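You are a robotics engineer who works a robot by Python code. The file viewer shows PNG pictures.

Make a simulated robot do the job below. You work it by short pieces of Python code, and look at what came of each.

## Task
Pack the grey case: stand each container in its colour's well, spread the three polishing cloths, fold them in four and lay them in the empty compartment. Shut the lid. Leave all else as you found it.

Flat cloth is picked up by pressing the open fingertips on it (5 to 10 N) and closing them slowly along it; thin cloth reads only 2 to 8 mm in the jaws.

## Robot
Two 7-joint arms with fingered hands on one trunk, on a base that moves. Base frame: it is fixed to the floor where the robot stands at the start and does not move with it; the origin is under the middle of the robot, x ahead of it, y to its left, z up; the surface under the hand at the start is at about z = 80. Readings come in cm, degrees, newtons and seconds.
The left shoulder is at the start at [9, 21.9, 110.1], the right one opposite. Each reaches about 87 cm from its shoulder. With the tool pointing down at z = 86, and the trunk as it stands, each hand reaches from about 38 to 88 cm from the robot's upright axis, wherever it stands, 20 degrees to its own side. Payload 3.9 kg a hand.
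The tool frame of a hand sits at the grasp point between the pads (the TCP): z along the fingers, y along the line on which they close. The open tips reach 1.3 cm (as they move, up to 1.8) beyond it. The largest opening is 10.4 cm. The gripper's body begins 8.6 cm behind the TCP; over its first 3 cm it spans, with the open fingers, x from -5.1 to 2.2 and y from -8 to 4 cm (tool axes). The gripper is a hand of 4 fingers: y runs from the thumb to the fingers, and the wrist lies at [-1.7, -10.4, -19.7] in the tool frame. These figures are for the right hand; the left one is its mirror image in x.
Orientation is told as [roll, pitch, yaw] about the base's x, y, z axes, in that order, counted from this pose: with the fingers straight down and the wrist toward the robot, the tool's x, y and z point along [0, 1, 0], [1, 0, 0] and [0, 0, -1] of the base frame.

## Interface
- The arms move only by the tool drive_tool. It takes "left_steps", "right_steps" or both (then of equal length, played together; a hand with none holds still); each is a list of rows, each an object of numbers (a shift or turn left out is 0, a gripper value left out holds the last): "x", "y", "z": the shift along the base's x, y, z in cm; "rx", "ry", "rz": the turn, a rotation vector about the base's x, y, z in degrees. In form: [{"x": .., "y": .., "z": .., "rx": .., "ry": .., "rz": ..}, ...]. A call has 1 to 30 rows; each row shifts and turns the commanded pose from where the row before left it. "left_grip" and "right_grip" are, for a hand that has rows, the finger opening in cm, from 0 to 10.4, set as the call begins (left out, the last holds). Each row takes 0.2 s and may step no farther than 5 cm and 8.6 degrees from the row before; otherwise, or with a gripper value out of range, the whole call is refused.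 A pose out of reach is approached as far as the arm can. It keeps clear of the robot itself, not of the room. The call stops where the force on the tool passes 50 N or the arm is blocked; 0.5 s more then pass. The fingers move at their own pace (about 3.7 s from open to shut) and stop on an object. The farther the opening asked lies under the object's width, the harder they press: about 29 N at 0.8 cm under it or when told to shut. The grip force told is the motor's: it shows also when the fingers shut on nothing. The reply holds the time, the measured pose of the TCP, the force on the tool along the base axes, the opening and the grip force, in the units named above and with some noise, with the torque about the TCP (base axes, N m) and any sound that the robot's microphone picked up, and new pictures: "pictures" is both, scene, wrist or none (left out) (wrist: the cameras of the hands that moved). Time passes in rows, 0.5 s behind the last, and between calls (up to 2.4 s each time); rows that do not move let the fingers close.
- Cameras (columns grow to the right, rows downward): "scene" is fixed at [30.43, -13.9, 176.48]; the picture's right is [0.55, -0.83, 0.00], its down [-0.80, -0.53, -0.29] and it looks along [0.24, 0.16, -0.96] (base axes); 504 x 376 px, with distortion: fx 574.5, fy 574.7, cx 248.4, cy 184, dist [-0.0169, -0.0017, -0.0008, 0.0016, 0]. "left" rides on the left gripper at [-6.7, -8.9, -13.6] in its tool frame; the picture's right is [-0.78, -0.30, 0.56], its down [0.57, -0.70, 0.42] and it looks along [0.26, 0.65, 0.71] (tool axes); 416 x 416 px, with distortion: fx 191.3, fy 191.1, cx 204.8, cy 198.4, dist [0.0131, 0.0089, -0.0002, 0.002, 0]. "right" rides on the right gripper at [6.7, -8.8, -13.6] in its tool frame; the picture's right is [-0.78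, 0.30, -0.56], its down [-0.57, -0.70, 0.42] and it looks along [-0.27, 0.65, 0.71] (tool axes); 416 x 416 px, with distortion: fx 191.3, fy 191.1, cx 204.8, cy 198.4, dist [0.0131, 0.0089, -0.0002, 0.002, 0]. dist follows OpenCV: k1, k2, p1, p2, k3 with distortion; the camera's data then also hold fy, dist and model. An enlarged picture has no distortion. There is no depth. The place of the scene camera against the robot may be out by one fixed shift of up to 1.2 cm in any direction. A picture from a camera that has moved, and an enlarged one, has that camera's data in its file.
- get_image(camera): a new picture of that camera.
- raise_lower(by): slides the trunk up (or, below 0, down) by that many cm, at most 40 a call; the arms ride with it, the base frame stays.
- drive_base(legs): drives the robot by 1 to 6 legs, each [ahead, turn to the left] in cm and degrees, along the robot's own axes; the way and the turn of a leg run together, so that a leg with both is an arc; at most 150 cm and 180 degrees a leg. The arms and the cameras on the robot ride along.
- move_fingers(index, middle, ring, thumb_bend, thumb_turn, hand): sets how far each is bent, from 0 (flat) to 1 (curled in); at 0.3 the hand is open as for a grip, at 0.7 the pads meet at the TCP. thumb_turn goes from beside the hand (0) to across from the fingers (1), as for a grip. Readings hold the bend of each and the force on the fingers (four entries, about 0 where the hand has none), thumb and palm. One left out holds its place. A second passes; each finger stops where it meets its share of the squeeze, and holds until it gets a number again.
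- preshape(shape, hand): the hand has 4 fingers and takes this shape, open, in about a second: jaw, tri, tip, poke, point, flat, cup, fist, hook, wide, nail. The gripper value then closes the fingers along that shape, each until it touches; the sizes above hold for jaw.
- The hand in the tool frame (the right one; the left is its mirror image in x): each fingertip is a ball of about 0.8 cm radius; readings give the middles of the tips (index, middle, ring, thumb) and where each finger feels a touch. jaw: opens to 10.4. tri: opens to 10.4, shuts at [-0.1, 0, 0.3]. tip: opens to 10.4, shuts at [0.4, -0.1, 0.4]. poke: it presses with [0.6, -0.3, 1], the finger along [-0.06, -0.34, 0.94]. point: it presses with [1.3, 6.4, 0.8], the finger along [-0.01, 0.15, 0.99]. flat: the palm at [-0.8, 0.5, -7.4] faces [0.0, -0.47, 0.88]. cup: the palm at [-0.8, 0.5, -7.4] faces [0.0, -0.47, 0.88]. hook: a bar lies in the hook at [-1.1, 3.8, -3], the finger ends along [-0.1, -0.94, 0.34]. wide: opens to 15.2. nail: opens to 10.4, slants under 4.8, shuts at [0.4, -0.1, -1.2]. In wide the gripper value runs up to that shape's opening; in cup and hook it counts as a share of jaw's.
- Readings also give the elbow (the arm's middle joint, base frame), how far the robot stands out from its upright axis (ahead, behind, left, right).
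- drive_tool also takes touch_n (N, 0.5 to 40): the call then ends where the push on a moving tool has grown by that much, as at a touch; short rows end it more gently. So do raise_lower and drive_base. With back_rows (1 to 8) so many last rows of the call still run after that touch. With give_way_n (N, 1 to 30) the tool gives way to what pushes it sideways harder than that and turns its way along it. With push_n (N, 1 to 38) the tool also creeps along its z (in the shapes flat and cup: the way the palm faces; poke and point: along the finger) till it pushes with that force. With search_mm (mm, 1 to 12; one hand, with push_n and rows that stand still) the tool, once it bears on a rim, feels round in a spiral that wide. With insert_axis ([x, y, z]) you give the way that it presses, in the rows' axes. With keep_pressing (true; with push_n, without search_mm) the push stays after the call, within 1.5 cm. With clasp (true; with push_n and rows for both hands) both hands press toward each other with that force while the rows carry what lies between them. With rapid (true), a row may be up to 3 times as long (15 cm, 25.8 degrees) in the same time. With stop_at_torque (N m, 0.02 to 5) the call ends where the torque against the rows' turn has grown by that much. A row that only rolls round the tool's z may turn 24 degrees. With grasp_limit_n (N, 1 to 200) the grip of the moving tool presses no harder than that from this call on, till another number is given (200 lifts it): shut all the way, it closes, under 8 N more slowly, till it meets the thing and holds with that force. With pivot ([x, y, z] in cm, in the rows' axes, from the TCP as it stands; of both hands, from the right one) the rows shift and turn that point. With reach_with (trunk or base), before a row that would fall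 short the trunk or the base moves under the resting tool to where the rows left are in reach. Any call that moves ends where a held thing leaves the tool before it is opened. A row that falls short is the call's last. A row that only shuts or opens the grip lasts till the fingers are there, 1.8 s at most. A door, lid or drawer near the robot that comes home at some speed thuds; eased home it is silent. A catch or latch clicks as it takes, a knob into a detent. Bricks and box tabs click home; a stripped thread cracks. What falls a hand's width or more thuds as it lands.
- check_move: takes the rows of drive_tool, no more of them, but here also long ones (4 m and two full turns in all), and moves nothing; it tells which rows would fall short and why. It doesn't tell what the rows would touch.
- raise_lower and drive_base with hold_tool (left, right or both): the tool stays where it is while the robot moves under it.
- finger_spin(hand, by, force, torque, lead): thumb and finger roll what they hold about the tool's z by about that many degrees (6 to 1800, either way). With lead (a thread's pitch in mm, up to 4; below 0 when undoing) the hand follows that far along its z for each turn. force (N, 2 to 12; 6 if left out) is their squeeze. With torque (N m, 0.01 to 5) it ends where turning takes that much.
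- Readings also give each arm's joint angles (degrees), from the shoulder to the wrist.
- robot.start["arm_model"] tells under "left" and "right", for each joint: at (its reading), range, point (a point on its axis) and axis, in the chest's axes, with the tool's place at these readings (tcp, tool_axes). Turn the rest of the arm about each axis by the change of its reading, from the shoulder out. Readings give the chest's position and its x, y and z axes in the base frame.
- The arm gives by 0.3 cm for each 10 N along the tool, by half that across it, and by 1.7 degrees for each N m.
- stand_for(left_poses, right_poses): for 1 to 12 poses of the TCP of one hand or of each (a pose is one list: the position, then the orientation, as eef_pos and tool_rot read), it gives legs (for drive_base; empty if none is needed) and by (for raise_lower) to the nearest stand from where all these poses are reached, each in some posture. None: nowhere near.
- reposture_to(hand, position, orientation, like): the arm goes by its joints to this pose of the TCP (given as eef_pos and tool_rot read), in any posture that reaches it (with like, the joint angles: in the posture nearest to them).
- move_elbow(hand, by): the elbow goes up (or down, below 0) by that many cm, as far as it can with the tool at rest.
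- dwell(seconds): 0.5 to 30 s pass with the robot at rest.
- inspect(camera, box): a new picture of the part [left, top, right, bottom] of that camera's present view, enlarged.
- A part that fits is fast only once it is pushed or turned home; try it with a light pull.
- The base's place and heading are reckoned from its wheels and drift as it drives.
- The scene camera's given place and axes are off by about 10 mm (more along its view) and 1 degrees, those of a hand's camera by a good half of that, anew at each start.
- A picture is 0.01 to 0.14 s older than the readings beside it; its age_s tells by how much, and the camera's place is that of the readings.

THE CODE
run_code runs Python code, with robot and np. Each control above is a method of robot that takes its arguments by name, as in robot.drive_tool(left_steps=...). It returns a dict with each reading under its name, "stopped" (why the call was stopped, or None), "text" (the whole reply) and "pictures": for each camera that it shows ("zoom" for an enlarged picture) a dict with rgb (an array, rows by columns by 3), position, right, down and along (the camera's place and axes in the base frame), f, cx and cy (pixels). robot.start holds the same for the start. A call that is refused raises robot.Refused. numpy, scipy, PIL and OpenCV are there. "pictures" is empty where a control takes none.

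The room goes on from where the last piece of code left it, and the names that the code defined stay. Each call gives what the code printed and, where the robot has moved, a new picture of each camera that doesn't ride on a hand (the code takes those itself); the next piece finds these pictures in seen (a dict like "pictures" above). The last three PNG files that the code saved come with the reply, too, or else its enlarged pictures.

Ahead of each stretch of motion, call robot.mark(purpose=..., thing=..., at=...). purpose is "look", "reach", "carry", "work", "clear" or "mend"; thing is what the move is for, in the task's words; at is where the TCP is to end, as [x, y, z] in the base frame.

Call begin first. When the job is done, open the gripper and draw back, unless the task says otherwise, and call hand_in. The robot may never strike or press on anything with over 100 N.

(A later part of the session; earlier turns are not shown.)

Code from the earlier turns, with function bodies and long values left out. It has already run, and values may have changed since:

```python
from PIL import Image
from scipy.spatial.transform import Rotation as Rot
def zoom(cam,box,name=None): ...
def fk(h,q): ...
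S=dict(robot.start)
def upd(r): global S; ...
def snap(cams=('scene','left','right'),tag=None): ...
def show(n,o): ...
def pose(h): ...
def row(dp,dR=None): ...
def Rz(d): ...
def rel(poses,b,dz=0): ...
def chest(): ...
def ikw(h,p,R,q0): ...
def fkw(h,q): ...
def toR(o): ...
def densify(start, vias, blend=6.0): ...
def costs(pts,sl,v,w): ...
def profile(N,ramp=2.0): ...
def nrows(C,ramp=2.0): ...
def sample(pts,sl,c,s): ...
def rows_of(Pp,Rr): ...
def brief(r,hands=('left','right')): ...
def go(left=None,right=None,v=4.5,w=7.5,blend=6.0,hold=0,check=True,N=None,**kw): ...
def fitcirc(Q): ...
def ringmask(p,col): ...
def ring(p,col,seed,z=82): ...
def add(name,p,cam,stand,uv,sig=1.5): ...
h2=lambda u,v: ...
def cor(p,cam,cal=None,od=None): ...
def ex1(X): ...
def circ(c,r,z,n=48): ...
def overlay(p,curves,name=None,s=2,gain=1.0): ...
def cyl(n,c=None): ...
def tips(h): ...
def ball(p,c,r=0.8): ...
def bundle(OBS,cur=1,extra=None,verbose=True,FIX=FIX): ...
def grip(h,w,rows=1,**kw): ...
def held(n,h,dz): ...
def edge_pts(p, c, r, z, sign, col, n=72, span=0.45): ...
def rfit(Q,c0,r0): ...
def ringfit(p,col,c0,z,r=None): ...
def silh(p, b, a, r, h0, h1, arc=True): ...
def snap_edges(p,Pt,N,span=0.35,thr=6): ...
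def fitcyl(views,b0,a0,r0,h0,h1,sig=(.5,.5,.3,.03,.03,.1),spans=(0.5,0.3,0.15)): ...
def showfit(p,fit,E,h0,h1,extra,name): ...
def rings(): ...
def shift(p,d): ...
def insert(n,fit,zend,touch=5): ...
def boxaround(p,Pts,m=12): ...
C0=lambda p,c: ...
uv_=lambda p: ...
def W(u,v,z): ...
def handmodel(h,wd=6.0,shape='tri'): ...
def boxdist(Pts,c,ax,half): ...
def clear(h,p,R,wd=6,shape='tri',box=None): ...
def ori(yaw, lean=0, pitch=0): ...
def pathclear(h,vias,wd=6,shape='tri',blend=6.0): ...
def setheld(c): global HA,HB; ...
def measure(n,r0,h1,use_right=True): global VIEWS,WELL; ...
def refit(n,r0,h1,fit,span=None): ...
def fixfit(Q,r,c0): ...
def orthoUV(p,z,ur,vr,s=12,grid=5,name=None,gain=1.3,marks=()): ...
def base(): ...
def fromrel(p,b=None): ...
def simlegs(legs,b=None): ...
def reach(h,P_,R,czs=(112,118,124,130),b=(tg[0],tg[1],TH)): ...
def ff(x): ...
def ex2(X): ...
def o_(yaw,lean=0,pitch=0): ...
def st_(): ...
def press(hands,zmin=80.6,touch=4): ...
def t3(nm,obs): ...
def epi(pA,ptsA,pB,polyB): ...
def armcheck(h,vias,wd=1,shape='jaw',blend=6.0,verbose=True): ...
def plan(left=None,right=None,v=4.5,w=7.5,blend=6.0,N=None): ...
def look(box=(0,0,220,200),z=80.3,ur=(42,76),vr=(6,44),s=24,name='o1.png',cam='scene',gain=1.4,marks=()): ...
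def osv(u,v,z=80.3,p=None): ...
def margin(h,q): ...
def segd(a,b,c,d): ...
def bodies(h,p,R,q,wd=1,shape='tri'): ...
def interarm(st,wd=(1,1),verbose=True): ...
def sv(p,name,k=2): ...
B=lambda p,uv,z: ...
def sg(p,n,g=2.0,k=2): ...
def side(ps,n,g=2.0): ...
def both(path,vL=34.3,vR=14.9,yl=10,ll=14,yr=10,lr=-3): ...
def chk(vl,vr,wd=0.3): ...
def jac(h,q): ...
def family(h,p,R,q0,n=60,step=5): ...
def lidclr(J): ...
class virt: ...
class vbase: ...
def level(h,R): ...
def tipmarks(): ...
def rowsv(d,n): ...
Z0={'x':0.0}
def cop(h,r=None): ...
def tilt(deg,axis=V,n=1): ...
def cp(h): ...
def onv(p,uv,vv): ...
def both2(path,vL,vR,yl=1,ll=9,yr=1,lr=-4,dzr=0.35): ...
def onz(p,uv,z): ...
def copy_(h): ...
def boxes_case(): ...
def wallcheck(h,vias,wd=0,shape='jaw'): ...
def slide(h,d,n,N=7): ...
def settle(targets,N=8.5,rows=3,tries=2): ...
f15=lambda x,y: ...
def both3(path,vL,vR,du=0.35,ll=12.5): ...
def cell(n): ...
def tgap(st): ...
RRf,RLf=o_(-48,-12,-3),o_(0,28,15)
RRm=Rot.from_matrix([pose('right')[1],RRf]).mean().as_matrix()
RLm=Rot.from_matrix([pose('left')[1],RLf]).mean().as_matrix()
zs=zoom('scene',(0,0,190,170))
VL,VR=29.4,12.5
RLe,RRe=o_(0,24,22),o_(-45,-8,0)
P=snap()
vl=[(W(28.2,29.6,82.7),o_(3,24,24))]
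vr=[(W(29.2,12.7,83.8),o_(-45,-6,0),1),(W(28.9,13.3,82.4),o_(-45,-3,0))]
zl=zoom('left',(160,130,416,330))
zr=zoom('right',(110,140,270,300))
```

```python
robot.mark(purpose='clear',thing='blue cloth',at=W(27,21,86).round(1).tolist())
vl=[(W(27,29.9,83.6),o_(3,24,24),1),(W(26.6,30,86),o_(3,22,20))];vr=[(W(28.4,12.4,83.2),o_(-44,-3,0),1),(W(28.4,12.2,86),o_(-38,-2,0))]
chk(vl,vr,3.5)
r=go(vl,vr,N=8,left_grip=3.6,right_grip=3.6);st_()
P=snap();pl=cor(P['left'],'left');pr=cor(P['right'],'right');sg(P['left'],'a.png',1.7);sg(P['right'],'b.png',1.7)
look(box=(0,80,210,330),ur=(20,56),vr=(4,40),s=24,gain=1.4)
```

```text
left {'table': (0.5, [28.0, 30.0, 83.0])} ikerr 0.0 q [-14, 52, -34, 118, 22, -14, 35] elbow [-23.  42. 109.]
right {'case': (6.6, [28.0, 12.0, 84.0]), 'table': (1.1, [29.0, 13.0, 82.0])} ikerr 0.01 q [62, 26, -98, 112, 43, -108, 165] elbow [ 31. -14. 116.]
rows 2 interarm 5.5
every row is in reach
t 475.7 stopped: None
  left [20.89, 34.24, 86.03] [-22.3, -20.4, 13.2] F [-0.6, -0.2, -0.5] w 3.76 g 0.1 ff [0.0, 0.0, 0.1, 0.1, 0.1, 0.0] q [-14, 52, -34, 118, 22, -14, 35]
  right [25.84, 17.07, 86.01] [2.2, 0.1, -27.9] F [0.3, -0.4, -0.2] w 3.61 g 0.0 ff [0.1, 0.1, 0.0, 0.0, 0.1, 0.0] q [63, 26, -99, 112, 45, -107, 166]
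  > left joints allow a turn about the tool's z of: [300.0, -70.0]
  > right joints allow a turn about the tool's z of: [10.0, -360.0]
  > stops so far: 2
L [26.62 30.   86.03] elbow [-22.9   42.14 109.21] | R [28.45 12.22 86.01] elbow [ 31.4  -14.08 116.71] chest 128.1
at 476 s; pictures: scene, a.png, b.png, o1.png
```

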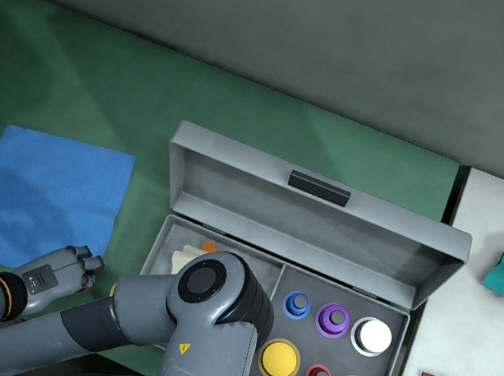

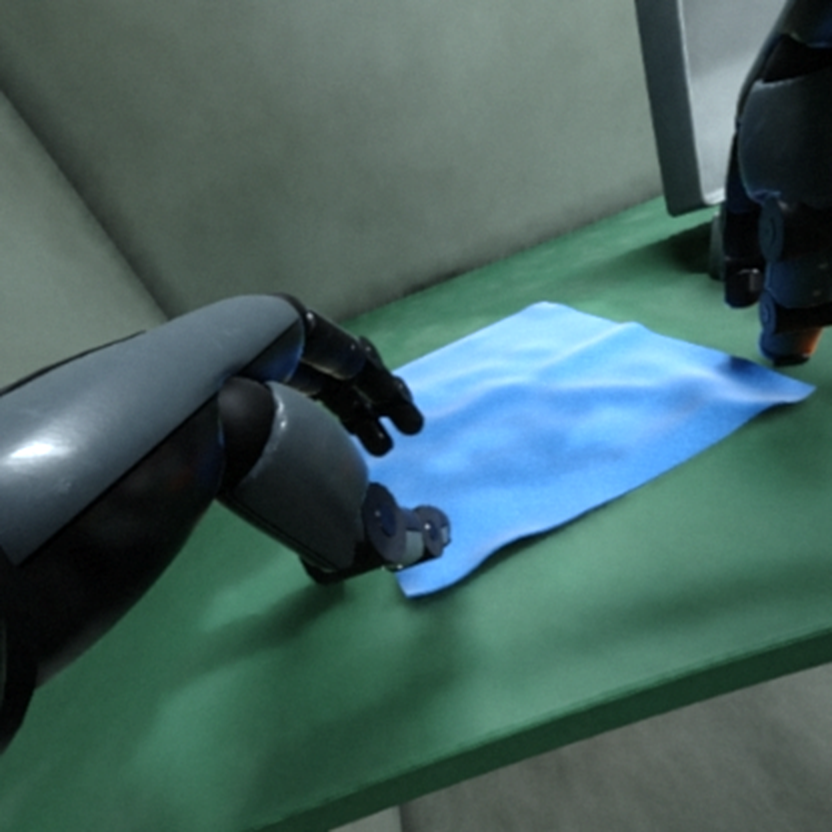

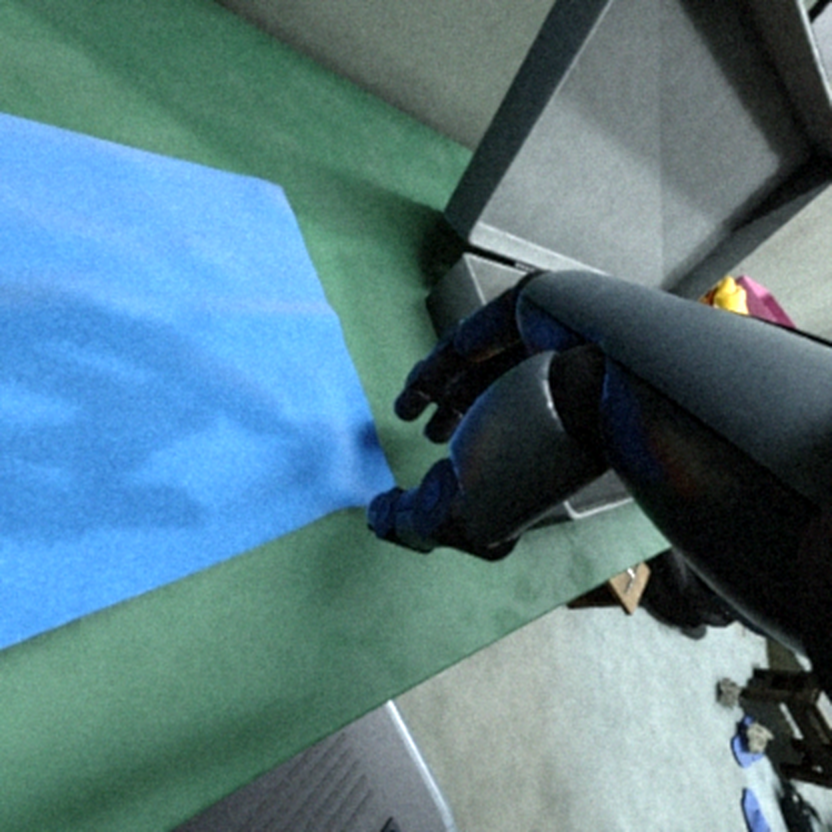

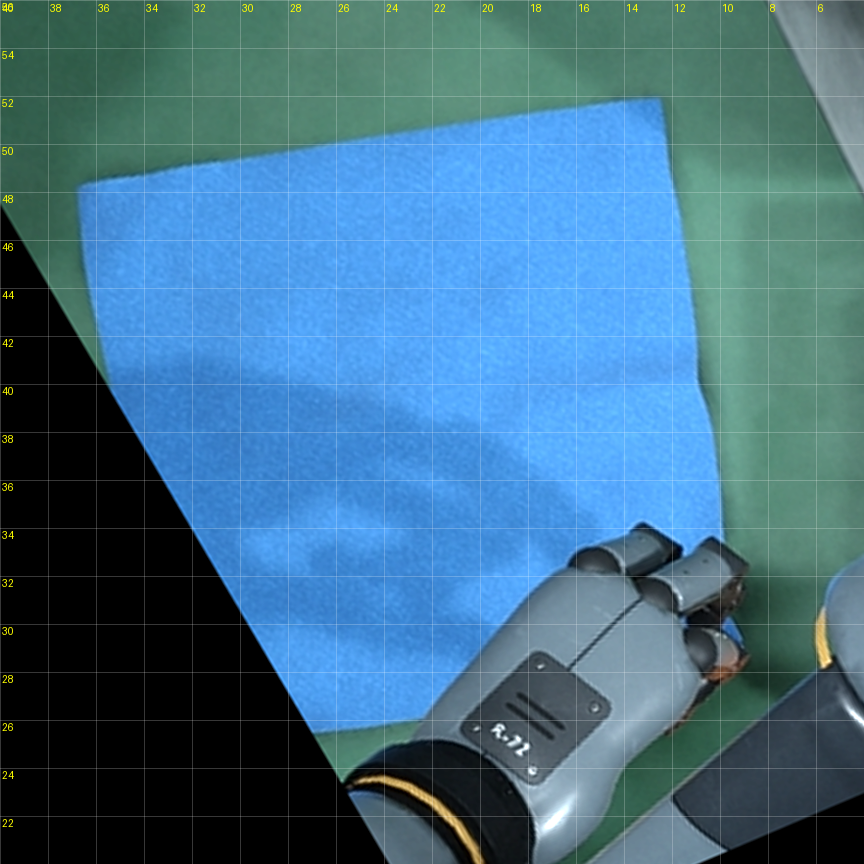

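```python
ang=8.5;ca_,sa_=np.cos(np.radians(ang)),np.sin(np.radians(ang))
def Lc(c,a,b,z): return W(c[0]+a*ca_-b*sa_,c[1]+a*sa_+b*ca_,z)
cL=(37.8,22.3);cR=(38.1,23.3)
RL1,RR1=o_(ang,12.5,3),o_(ang,0,0.3)
vl=[(Lc(cL,-2.5,9.6,86),RL1,2.5),(Lc(cL,0,9.6,82.8),RL1)];vr=[(Lc(cR,-2.5,-9.6,86),o_(ang-4,0,0.3),2.5),(Lc(cR,0,-9.6,83.0),RR1)]
chk(vl,vr,3)
robot.mark(purpose='reach',thing='blue cloth',at=W(38,22.8,82.8).round(1).tolist())
r=go(vl,vr,v=3,w=7.5,left_grip=2.6,right_grip=2.6);st_()
P=snap();pl=cor(P['left'],'left');pr=cor(P['right'],'right')
orthoUV(pr,80.3,(20,56),(4,40),s=22,grid=2,gain=1.5,name='o2.png',marks=tipmarks());orthoUV(pl,80.3,(20,56),(4,40),s=22,grid=2,gain=1.5,name='o3.png',marks=tipmarks())
look(box=(0,80,210,330),ur=(20,56),vr=(4,40),s=22,gain=1.4,marks=tipmarks())
```

```text
left {'table': (1.6, [36.0, 32.0, 83.0])} ikerr 0.03 q [11, 40, -40, 103, 22, -45, 41] elbow [-10.  41. 105.]
right {'case': (7.2, [28.0, 12.0, 86.0]), 'table': (1.9, [39.0, 14.0, 83.0])} ikerr 0.01 q [73, 37, -114, 105, 25, -67, 127] elbow [ 34. -18. 123.]
rows 9 interarm 2.0
every row is in reach
t 478.0 stopped: None
  left [30.16, 37.74, 82.77] [-12.3, -2.6, 18.7] F [-0.7, -0.3, -0.5] w 2.47 g 0.1 ff [0.1, 0.1, 0.0, 0.0, 0.0, 0.0] q [11, 39, -40, 102, 22, -45, 41]
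  right [36.44, 20.53, 83.02] [-0.2, -0.1, 18.7] F [-0.6, -0.7, -0.1] w 2.36 g 0.1 ff [0.0, 0.1, 0.1, 0.0, 0.0, 0.0] q [73, 37, -113, 105, 25, -67, 126]
  > left joints allow a turn about the tool's z of: [200.0, -50.0]
  > right joints allow a turn about the tool's z of: [90.0, -360.0]
  > stops so far: 2
L [36.37 31.8  82.77] elbow [ -9.93  41.32 105.31] | R [39.5  13.75 83.02] elbow [ 33.68 -17.85 122.53] chest 127.9
at 478 s; pictures: scene, o2.png, o3.png, o1.png
```

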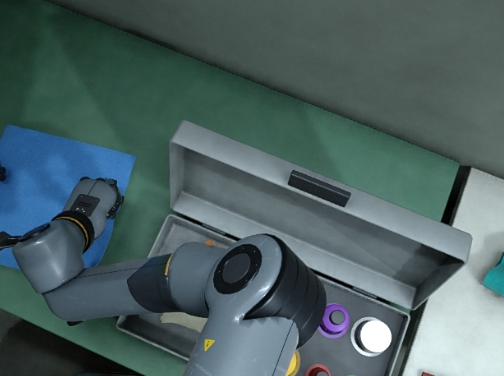

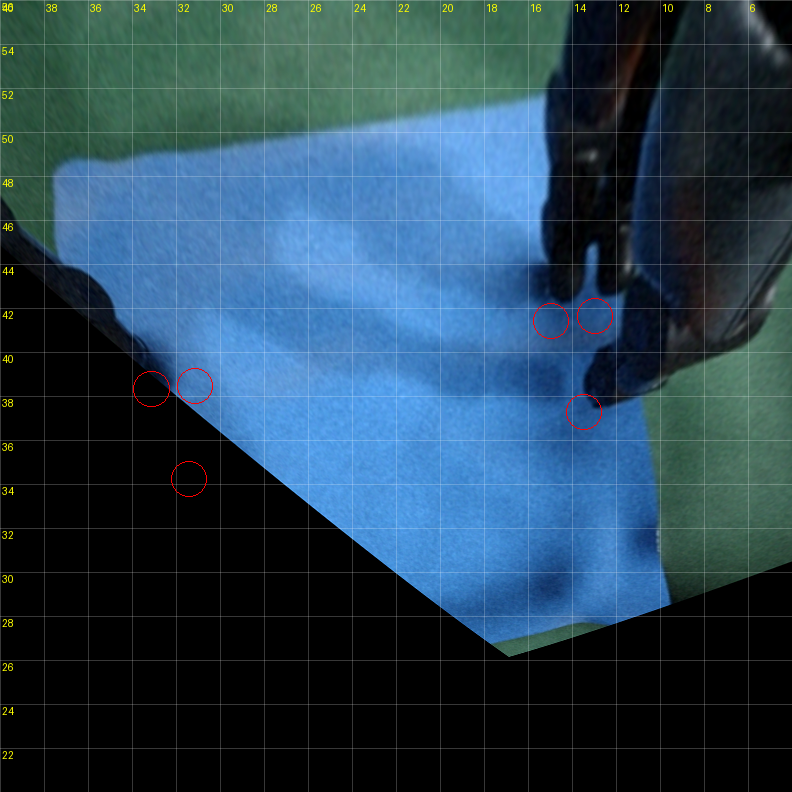

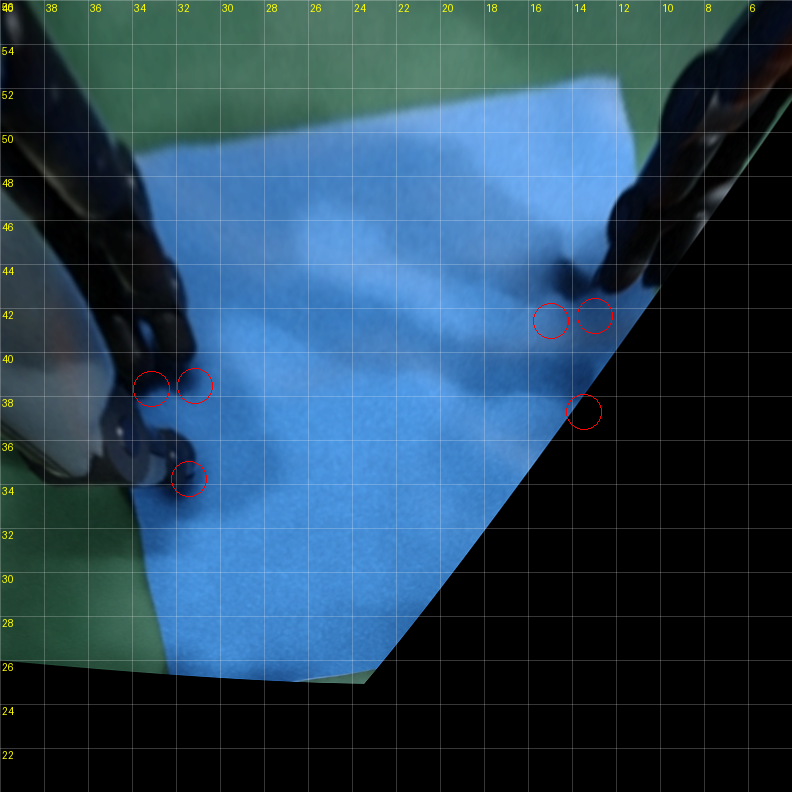

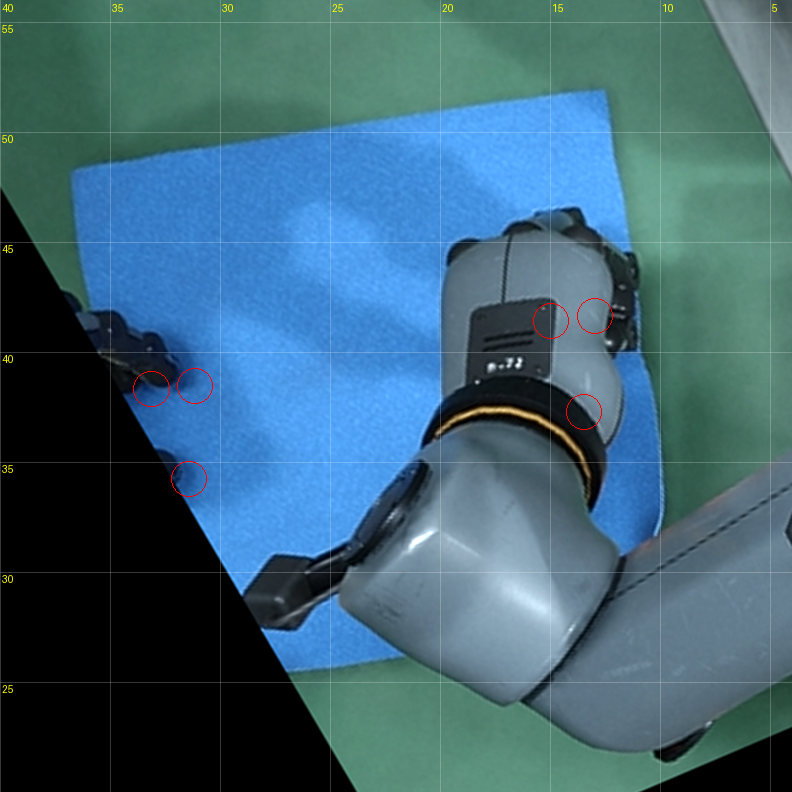

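```python
robot.mark(purpose='work',thing='blue cloth',at=W(38.2,22.8,81.6).round(1).tolist())
r=settle({'left':(Lc(cL,0.35,9.6,81.9),RL1),'right':(Lc(cR,0.15,-9.6,82.0),RR1)},N=9)
```

```text
stopped None
{'left': ([9.7, -0.5], -0.39, [-12.5, -3.4, 18.7], [36.79, 31.6, 81.71]), 'right': ([9.8, -1.5], -0.84, [0.1, -0.4, 18.8], [39.59, 13.85, 81.75])}
{'left': ([6.8, -0.6], -0.42, [-12.5, -3.3, 18.7], [36.73, 31.67, 81.73]), 'right': ([10.9, -1.2], -0.72, [0.1, -0.2, 18.9], [39.65, 13.89, 81.77])}
{'left': ([10.5, -0.8], -0.57, [-12.5, -3.2, 18.6], [36.83, 31.63, 81.71]), 'right': ([9.2, 0.4], 0.05, [0.1, 0.0, 18.9], [39.63, 13.89, 81.78])}
at 482 s; pictures: scene
```

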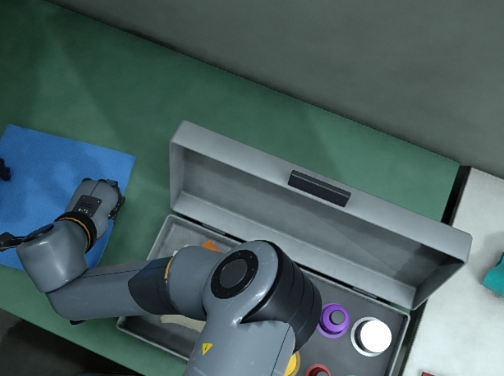

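```python
r=upd(robot.drive_tool(left_steps=[Z0]*6,right_steps=[Z0]*6,left_grip=0,right_grip=0,push_n=8.5));brief(r);st_();print(S['left_fingertips'],S['right_fingertips'])
P=snap(('left','right'));pl=cor(P['left'],'left');pr=cor(P['right'],'right')
a=zoom('right',(110,160,250,300));b=zoom('left',(170,160,310,300));side([b,a],'z1.png',1.7)
look(box=(0,80,210,330),ur=(20,56),vr=(4,40),s=22,gain=1.4)
```

```text
t 484.6 stopped: None
  left [30.7, 37.49, 81.69] [-12.8, -3.4, 18.6] F [-1.1, -2.4, 8.5] w 0.0 g 28.7 ff [0.1, 0.0, 0.0, 0.1, 0.0, 0.1] q [11, 38, -41, 100, 22, -43, 40]
  right [36.54, 20.71, 81.85] [0.1, 0.1, 19.0] F [0.0, 0.5, 9.0] w 0.0 g 29.0 ff [0.1, 0.1, 0.0, 0.0, 0.0, 0.1] q [71, 36, -113, 102, 24, -66, 126]
  > left joints allow a turn about the tool's z of: [30.0, -40.0]
  > right joints allow a turn about the tool's z of: [120.0, -180.0]
  > stops so far: 2
L [36.85 31.46 81.69] elbow [ -9.56  40.63 104.79] | R [39.63 13.91 81.85] elbow [ 33.49 -17.71 121.5 ] chest 127.9
[[-0.71, 0.46, 0.56], [1.05, 0.38, 0.21], [3.0, -0.51, -6.4], [0.26, -0.84, 0.21]] [[0.74, 0.44, 0.58], [-1.18, 0.48, 0.46], [-3.01, -0.53, -6.4], [-0.18, -0.97, 0.46]]
at 485 s; pictures: scene, z1.png, o1.png
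```

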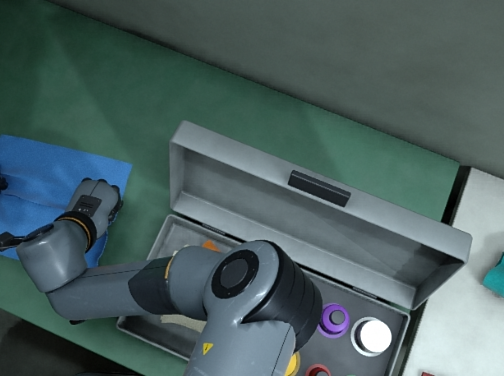

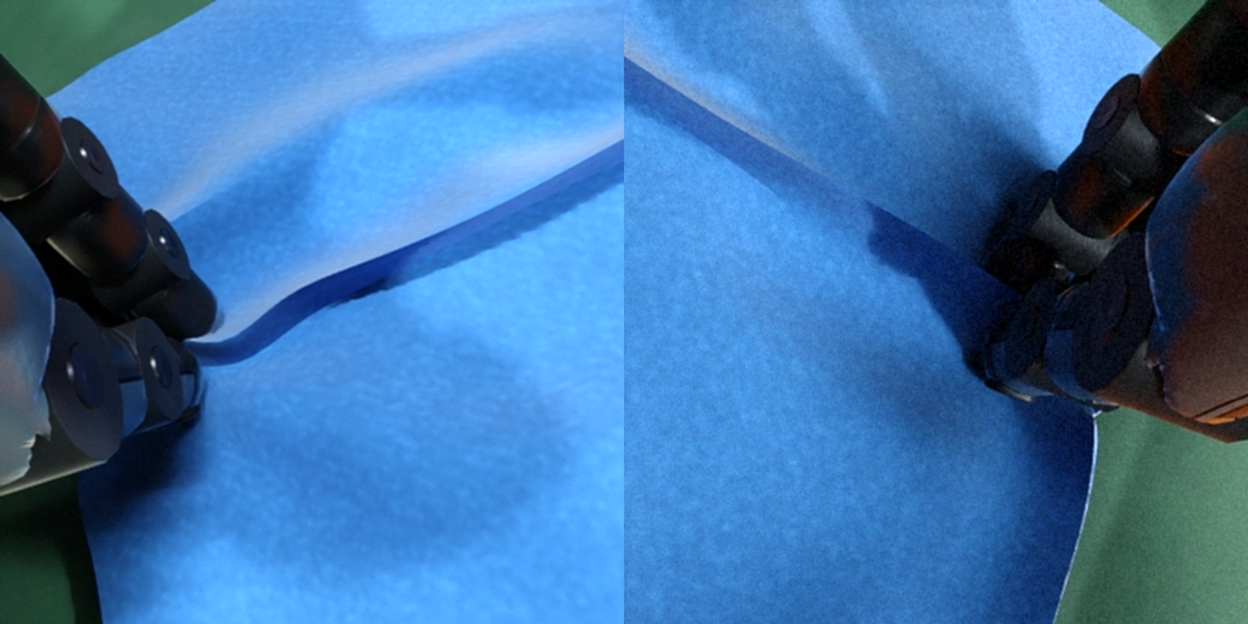

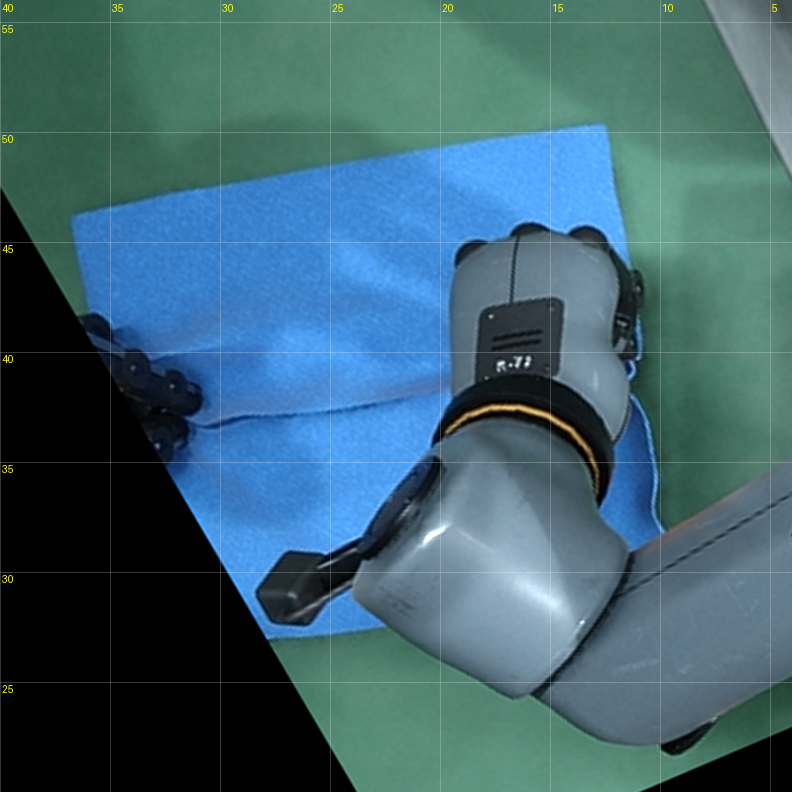

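```python
cl0=uv_(pose('left')[0])[:2];cr0=uv_(pose('right')[0])[:2]
def bb(path,pitchL=None):
    return [(Lc(cl0,p[0],0.0,p[1]),o_(ang,12.5,p[2]),p[3]) for p in path],[(Lc(cr0,p[0],0.1,p[1]+0.1),o_(ang,0,p[2]),p[3]) for p in path]
vl,vr=bb([(-0.5,87,2,4),(-6.5,97,2,0)])
chk(vl,vr)
robot.mark(purpose='work',thing='blue cloth',at=W(32,22,97).round(1).tolist())
r=go(vl,vr,v=2.2,hold=2);st_()
P=snap();sg(P['left'],'a.png',1.7);sg(P['right'],'b.png',1.7);c=zoom('scene',(0,150,160,300));sg(c,'c.png',1.4);cc=cor(c,'scene')
```

```text
left {'side_elbow': (6.5, [31.0, 31.0, 96.0]), 'table': (0.3, [37.0, 31.0, 82.0])} ikerr 0.02 q [6, 51, -30, 130, 30, -63, 46] elbow [-14.  45. 109.]
right {'table': (0.6, [40.0, 14.0, 82.0])} ikerr 0.02 q [83, 47, -106, 130, 33, -84, 126] elbow [ 34. -21. 129.]
rows 6 interarm 1.9
every row is in reach
t 487.2 stopped: None
  left [24.53, 35.54, 96.35] [-12.2, -1.5, 19.1] F [-0.6, -0.2, -0.7] w 0.0 g 29.4 ff [0.0, 0.1, 0.1, 0.1, 0.0, 0.0] q [5, 51, -30, 131, 29, -64, 46]
  right [30.43, 18.61, 96.57] [-0.1, -1.5, 18.5] F [0.2, -0.3, -0.4] w 0.0 g 29.0 ff [0.0, 0.0, 0.1, 0.0, 0.0, 0.0] q [82, 47, -106, 131, 34, -84, 127]
  > left joints allow a turn about the tool's z of: [220.0, -50.0]
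  > right joints allow a turn about the tool's z of: [60.0, -260.0]
  > stops so far: 2
L [30.44 30.63 96.35] elbow [-14.27  44.94 109.2 ] | R [33.24 12.93 96.57] elbow [ 34.43 -20.53 129.19] chest 128.2
at 488 s; pictures: scene, a.png, b.png, c.png
```

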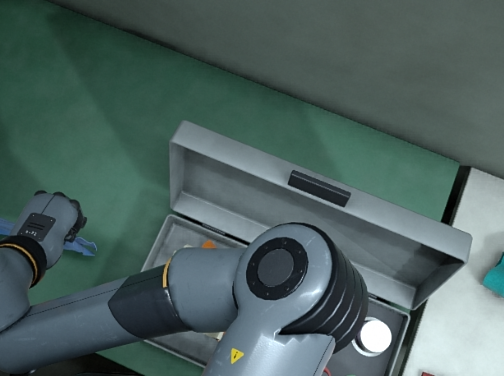

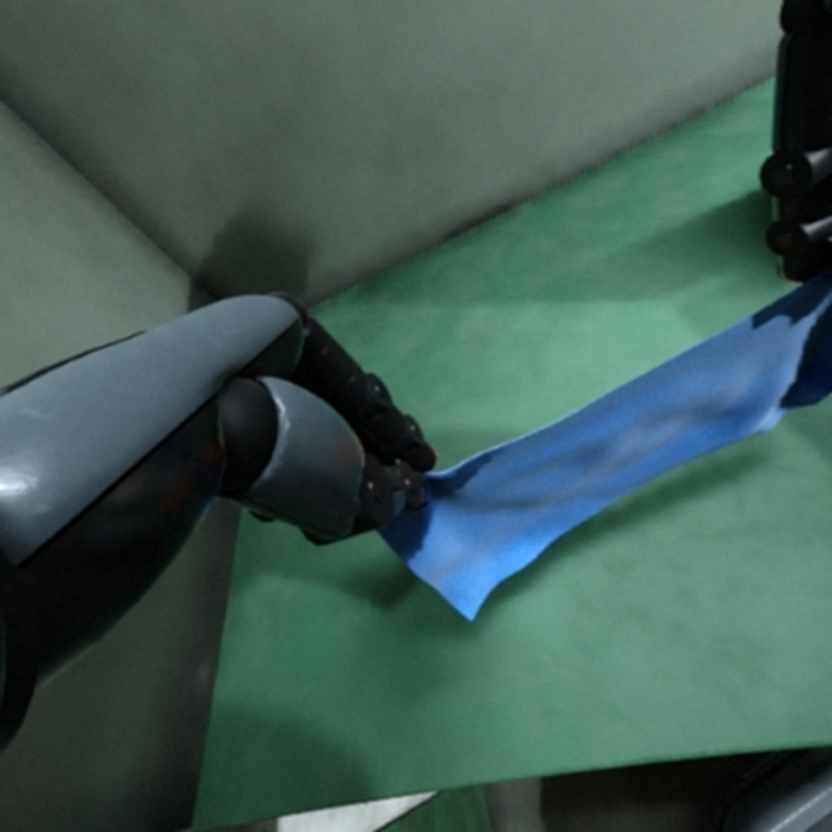

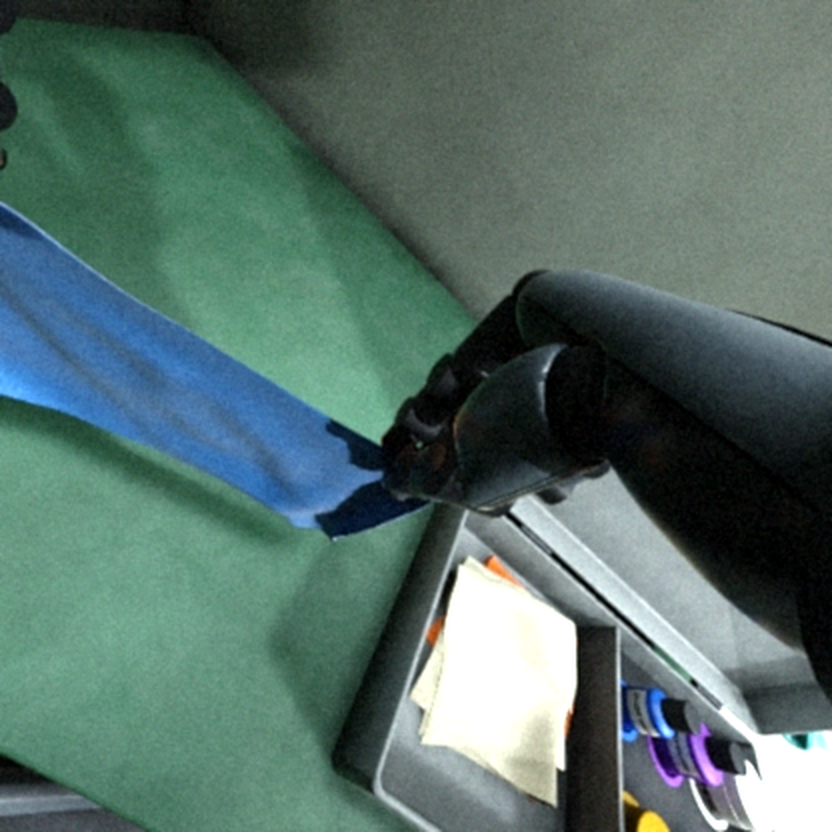

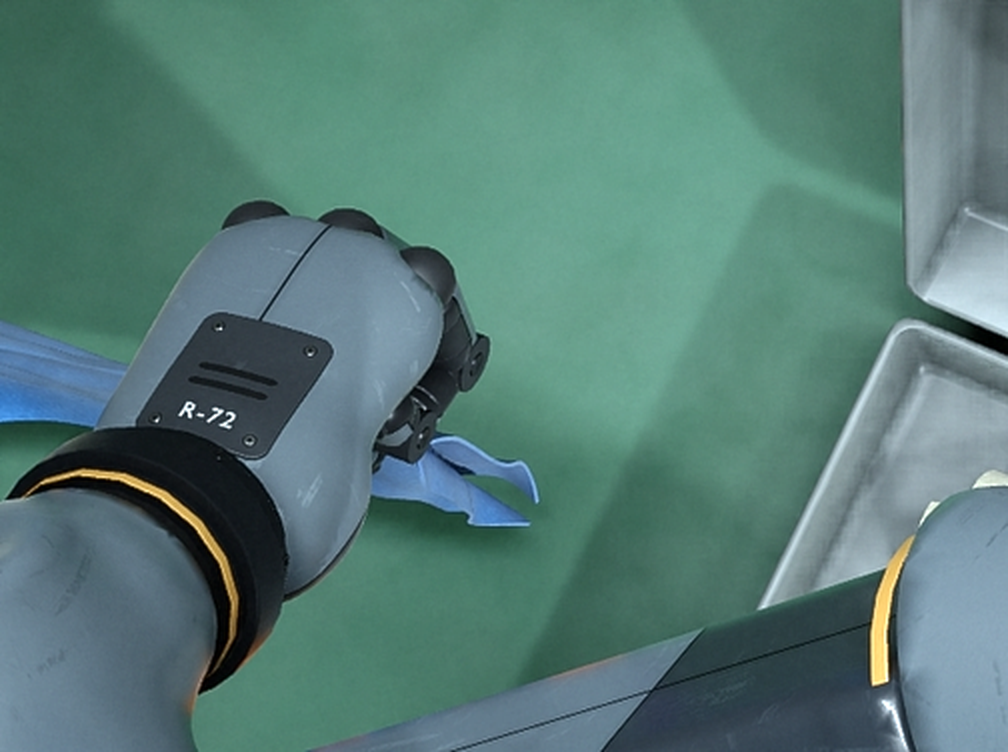

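```python
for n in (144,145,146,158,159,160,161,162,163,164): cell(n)
pr=cor(P['right'],'right');pl=cor(P['left'],'left')
t3('near R',[(cc,h2(530,524)),(pr,h2(333,541))])
```

```text
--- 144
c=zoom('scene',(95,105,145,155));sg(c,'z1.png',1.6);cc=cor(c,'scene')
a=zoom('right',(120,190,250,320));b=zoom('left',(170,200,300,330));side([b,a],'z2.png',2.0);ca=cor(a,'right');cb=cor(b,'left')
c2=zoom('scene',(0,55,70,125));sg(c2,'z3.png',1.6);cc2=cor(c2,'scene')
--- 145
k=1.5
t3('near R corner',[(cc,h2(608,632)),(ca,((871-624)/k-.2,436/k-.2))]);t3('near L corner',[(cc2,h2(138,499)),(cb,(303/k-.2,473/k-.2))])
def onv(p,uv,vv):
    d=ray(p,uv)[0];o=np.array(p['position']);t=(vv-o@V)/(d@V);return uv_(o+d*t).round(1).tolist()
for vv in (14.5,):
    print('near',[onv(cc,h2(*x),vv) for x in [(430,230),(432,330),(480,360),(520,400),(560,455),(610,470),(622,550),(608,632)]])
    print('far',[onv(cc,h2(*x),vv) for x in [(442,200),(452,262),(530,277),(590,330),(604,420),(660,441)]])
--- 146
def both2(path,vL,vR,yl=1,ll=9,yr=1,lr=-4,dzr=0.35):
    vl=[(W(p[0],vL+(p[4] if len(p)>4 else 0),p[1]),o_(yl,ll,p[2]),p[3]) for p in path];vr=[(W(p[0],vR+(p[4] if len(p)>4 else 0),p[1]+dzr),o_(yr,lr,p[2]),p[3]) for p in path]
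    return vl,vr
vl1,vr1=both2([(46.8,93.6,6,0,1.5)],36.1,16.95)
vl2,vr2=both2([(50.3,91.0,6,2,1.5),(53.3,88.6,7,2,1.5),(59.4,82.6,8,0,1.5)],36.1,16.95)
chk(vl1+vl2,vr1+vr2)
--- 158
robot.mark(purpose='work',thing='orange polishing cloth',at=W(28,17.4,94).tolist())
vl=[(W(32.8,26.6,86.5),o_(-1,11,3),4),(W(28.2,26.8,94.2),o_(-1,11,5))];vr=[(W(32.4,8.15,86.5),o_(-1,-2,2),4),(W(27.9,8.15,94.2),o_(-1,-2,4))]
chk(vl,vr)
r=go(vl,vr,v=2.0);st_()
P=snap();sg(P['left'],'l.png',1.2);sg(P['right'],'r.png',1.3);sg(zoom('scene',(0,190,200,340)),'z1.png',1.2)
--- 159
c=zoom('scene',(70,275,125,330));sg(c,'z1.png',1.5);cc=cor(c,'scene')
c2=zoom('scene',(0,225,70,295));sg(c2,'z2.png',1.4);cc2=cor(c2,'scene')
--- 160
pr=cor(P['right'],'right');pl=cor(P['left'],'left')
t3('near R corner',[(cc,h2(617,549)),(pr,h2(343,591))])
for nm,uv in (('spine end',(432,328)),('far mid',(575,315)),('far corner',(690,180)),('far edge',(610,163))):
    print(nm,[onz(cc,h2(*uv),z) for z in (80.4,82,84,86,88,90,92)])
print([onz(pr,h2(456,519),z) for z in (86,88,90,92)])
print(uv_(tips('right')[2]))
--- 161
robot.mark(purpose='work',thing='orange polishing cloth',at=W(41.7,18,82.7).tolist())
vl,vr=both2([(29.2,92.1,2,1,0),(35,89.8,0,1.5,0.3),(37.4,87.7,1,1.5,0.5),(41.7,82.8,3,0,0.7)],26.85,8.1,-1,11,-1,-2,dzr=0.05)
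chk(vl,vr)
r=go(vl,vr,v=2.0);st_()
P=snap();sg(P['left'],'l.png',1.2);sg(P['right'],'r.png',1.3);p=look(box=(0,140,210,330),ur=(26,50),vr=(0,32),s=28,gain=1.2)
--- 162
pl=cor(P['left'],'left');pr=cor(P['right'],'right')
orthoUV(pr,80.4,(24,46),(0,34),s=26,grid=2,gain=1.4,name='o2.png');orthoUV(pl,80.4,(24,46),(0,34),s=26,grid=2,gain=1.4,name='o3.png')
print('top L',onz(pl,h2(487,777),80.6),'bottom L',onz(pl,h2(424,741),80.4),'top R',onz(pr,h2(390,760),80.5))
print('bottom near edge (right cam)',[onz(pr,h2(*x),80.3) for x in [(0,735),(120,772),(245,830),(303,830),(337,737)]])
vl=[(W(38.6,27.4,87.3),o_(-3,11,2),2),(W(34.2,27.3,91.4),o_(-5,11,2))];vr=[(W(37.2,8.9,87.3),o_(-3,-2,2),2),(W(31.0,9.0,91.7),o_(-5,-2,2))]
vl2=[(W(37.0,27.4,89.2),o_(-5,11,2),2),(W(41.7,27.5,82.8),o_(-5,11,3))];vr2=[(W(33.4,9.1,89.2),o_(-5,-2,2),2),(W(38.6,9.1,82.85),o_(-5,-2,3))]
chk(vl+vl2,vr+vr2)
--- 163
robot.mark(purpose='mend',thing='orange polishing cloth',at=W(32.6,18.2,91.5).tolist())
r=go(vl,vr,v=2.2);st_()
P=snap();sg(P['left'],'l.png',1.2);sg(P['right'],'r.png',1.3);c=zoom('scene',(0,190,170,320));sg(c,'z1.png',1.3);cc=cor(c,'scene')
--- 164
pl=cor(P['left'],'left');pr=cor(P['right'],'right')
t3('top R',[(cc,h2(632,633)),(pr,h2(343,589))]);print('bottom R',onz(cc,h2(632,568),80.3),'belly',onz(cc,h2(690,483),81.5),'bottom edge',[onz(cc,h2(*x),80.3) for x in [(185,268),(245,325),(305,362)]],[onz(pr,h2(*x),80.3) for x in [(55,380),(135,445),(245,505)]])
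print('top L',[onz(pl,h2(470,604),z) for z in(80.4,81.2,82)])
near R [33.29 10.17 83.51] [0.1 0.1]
at 488 s; pictures: none, as the robot has not moved
```

```python
vl,vr=bb([(-5.6,94.1,1,0.8),(-1.7,92.3,0,0.6),(-2.9,90.6,0,0.6),(-0.6,88.6,1,1.5),(5.2,83.0,3,0)])
chk(vl,vr)
robot.mark(purpose='work',thing='blue cloth',at=W(44.8,23.7,82.7).round(1).tolist())
r=go(vl,vr,v=1.5);st_()
P=snap();pl=cor(P['left'],'left');pr=cor(P['right'],'right')
A=orthoUV(pr,80.4,(26,50),(4,40),s=20,grid=2,gain=1.6);Bq=orthoUV(pl,80.4,(26,50),(4,40),s=20,grid=2,gain=1.6)
Image.fromarray(np.hstack([np.asarray(Bq),np.asarray(A)])).save('o2.png');p=look(box=(0,110,210,320),ur=(26,50),vr=(4,40),s=24,gain=1.4)
side([P['left'],P['right']],'a.png',1.7)
```

```text
left {'side_elbow': (6.6, [30.0, 31.0, 96.0]), 'table': (1.7, [42.0, 32.0, 83.0])} ikerr 0.02 q [20, 34, -41, 92, 26, -44, 38] elbow [ -5.  40. 106.]
right {'table': (2.0, [45.0, 15.0, 83.0])} ikerr 0.02 q [72, 36, -112, 96, 25, -63, 123] elbow [ 34. -17. 122.]
rows 6 interarm 1.9
every row is in reach
t 491.9 stopped: None
  left [35.6, 39.09, 82.98] [-12.3, -2.8, 18.5] F [-0.6, -0.6, -0.6] w 0.0 g 29.7 ff [0.0, 0.1, 0.1, 0.1, 0.0, 0.0] q [20, 34, -41, 91, 26, -45, 37]
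  right [41.47, 22.4, 83.13] [0.2, -2.8, 18.4] F [-0.3, -0.3, 0.1] w 0.0 g 28.3 ff [0.0, 0.0, 0.1, 0.0, 0.1, 0.0] q [72, 36, -111, 96, 24, -63, 122]
  > left joints allow a turn about the tool's z of: [100.0, -40.0]
  > right joints allow a turn about the tool's z of: [110.0, -150.0]
  > stops so far: 2
L [41.96 32.17 82.98] elbow [ -4.63  40.26 105.4 ] | R [44.78 14.7  83.13] elbow [ 33.55 -17.51 122.01] chest 128.0
at 492 s; pictures: scene, o2.png, o1.png, a.png
```

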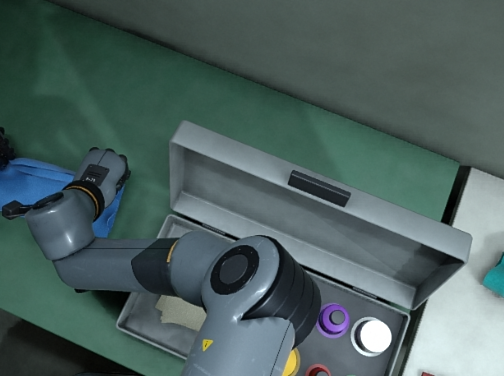

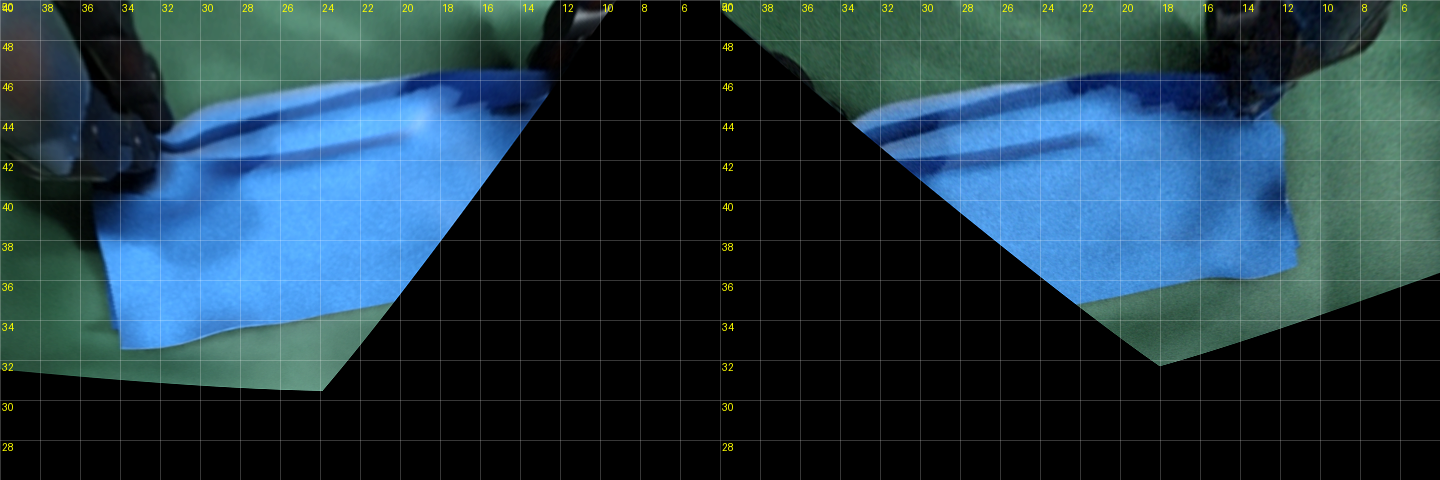

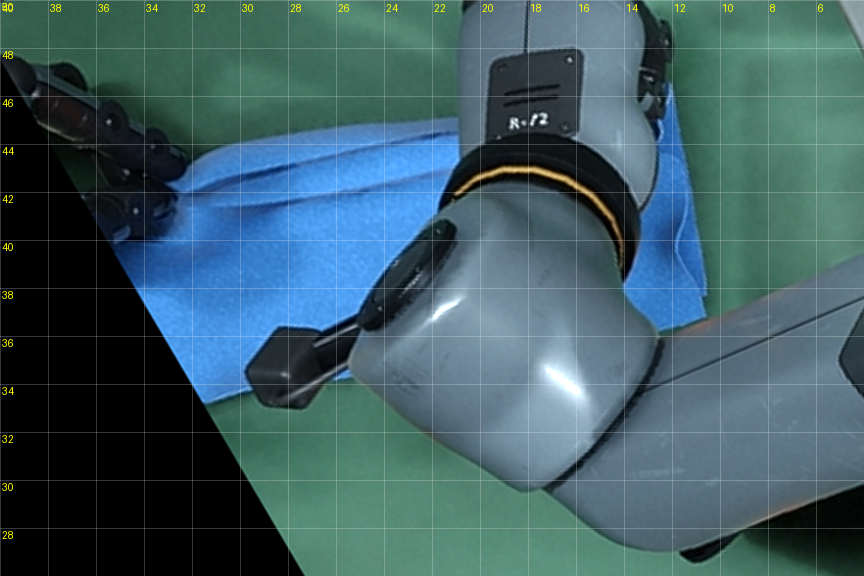

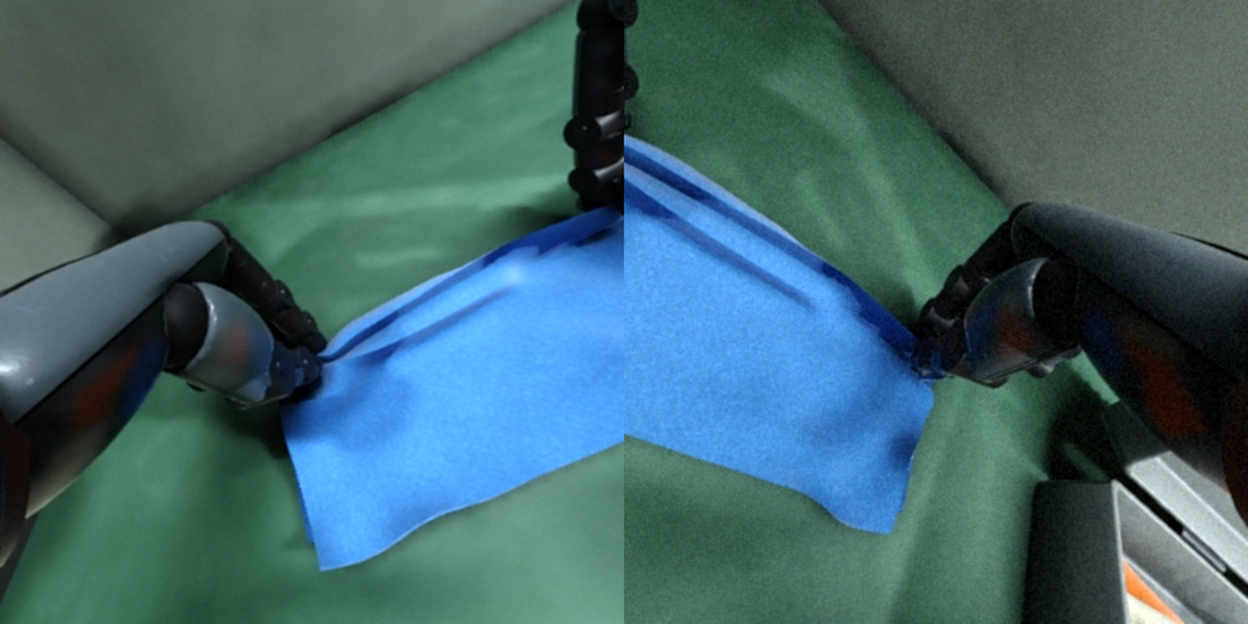

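```python
st_()
vl,vr=bb([(7.0,82.6,3,0)])
chk(vl,vr)
r=go(vl,vr,N=4,hold=1);st_()
P=snap();pl=cor(P['left'],'left');pr=cor(P['right'],'right')
A=orthoUV(pr,80.4,(28,52),(4,40),s=20,grid=2,gain=1.6);Bq=orthoUV(pl,80.4,(28,52),(4,40),s=20,grid=2,gain=1.6)
Image.fromarray(np.hstack([np.asarray(Bq),np.asarray(A)])).save('o2.png');p=look(box=(0,100,210,310),ur=(28,52),vr=(4,40),s=24,gain=1.4)
```

```text
L [41.96 32.17 82.98] elbow [ -4.63  40.26 105.4 ] | R [44.78 14.7  83.13] elbow [ 33.55 -17.51 122.01] chest 128.0
left {'table': (1.2, [44.0, 32.0, 83.0])} ikerr 0.0 q [23, 32, -41, 87, 28, -43, 36] elbow [ -3.  40. 106.]
right {'lid_hand': (7.9, [45.0, 15.0, 83.0]), 'table': (1.5, [46.0, 15.0, 83.0])} ikerr 0.0 q [72, 35, -111, 92, 25, -60, 121] elbow [ 33. -17. 122.]
rows 2 interarm 1.8
every row is in reach
t 493.1 stopped: None
  left [37.33, 39.77, 82.64] [-12.8, -3.0, 18.5] F [-0.8, -0.7, -0.4] w 0.0 g 29.6 ff [0.0, 0.0, 0.0, 0.0, 0.0, 0.0] q [23, 32, -41, 87, 29, -43, 36]
  right [43.08, 23.07, 82.71] [-0.2, -3.4, 18.9] F [0.5, -0.2, 0.2] w 0.0 g 28.6 ff [0.0, 0.1, 0.1, 0.0, 0.0, 0.0] q [73, 35, -112, 92, 25, -60, 122]
  > left joints allow a turn about the tool's z of: [90.0, -40.0]
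  > right joints allow a turn about the tool's z of: [70.0, -140.0]
  > stops so far: 2
L [43.78 32.53 82.64] elbow [ -3.    39.85 105.5 ] | R [46.48 15.08 82.71] elbow [ 33.56 -16.8  121.9 ] chest 127.9
at 493 s; pictures: scene, o2.png, o1.png
```

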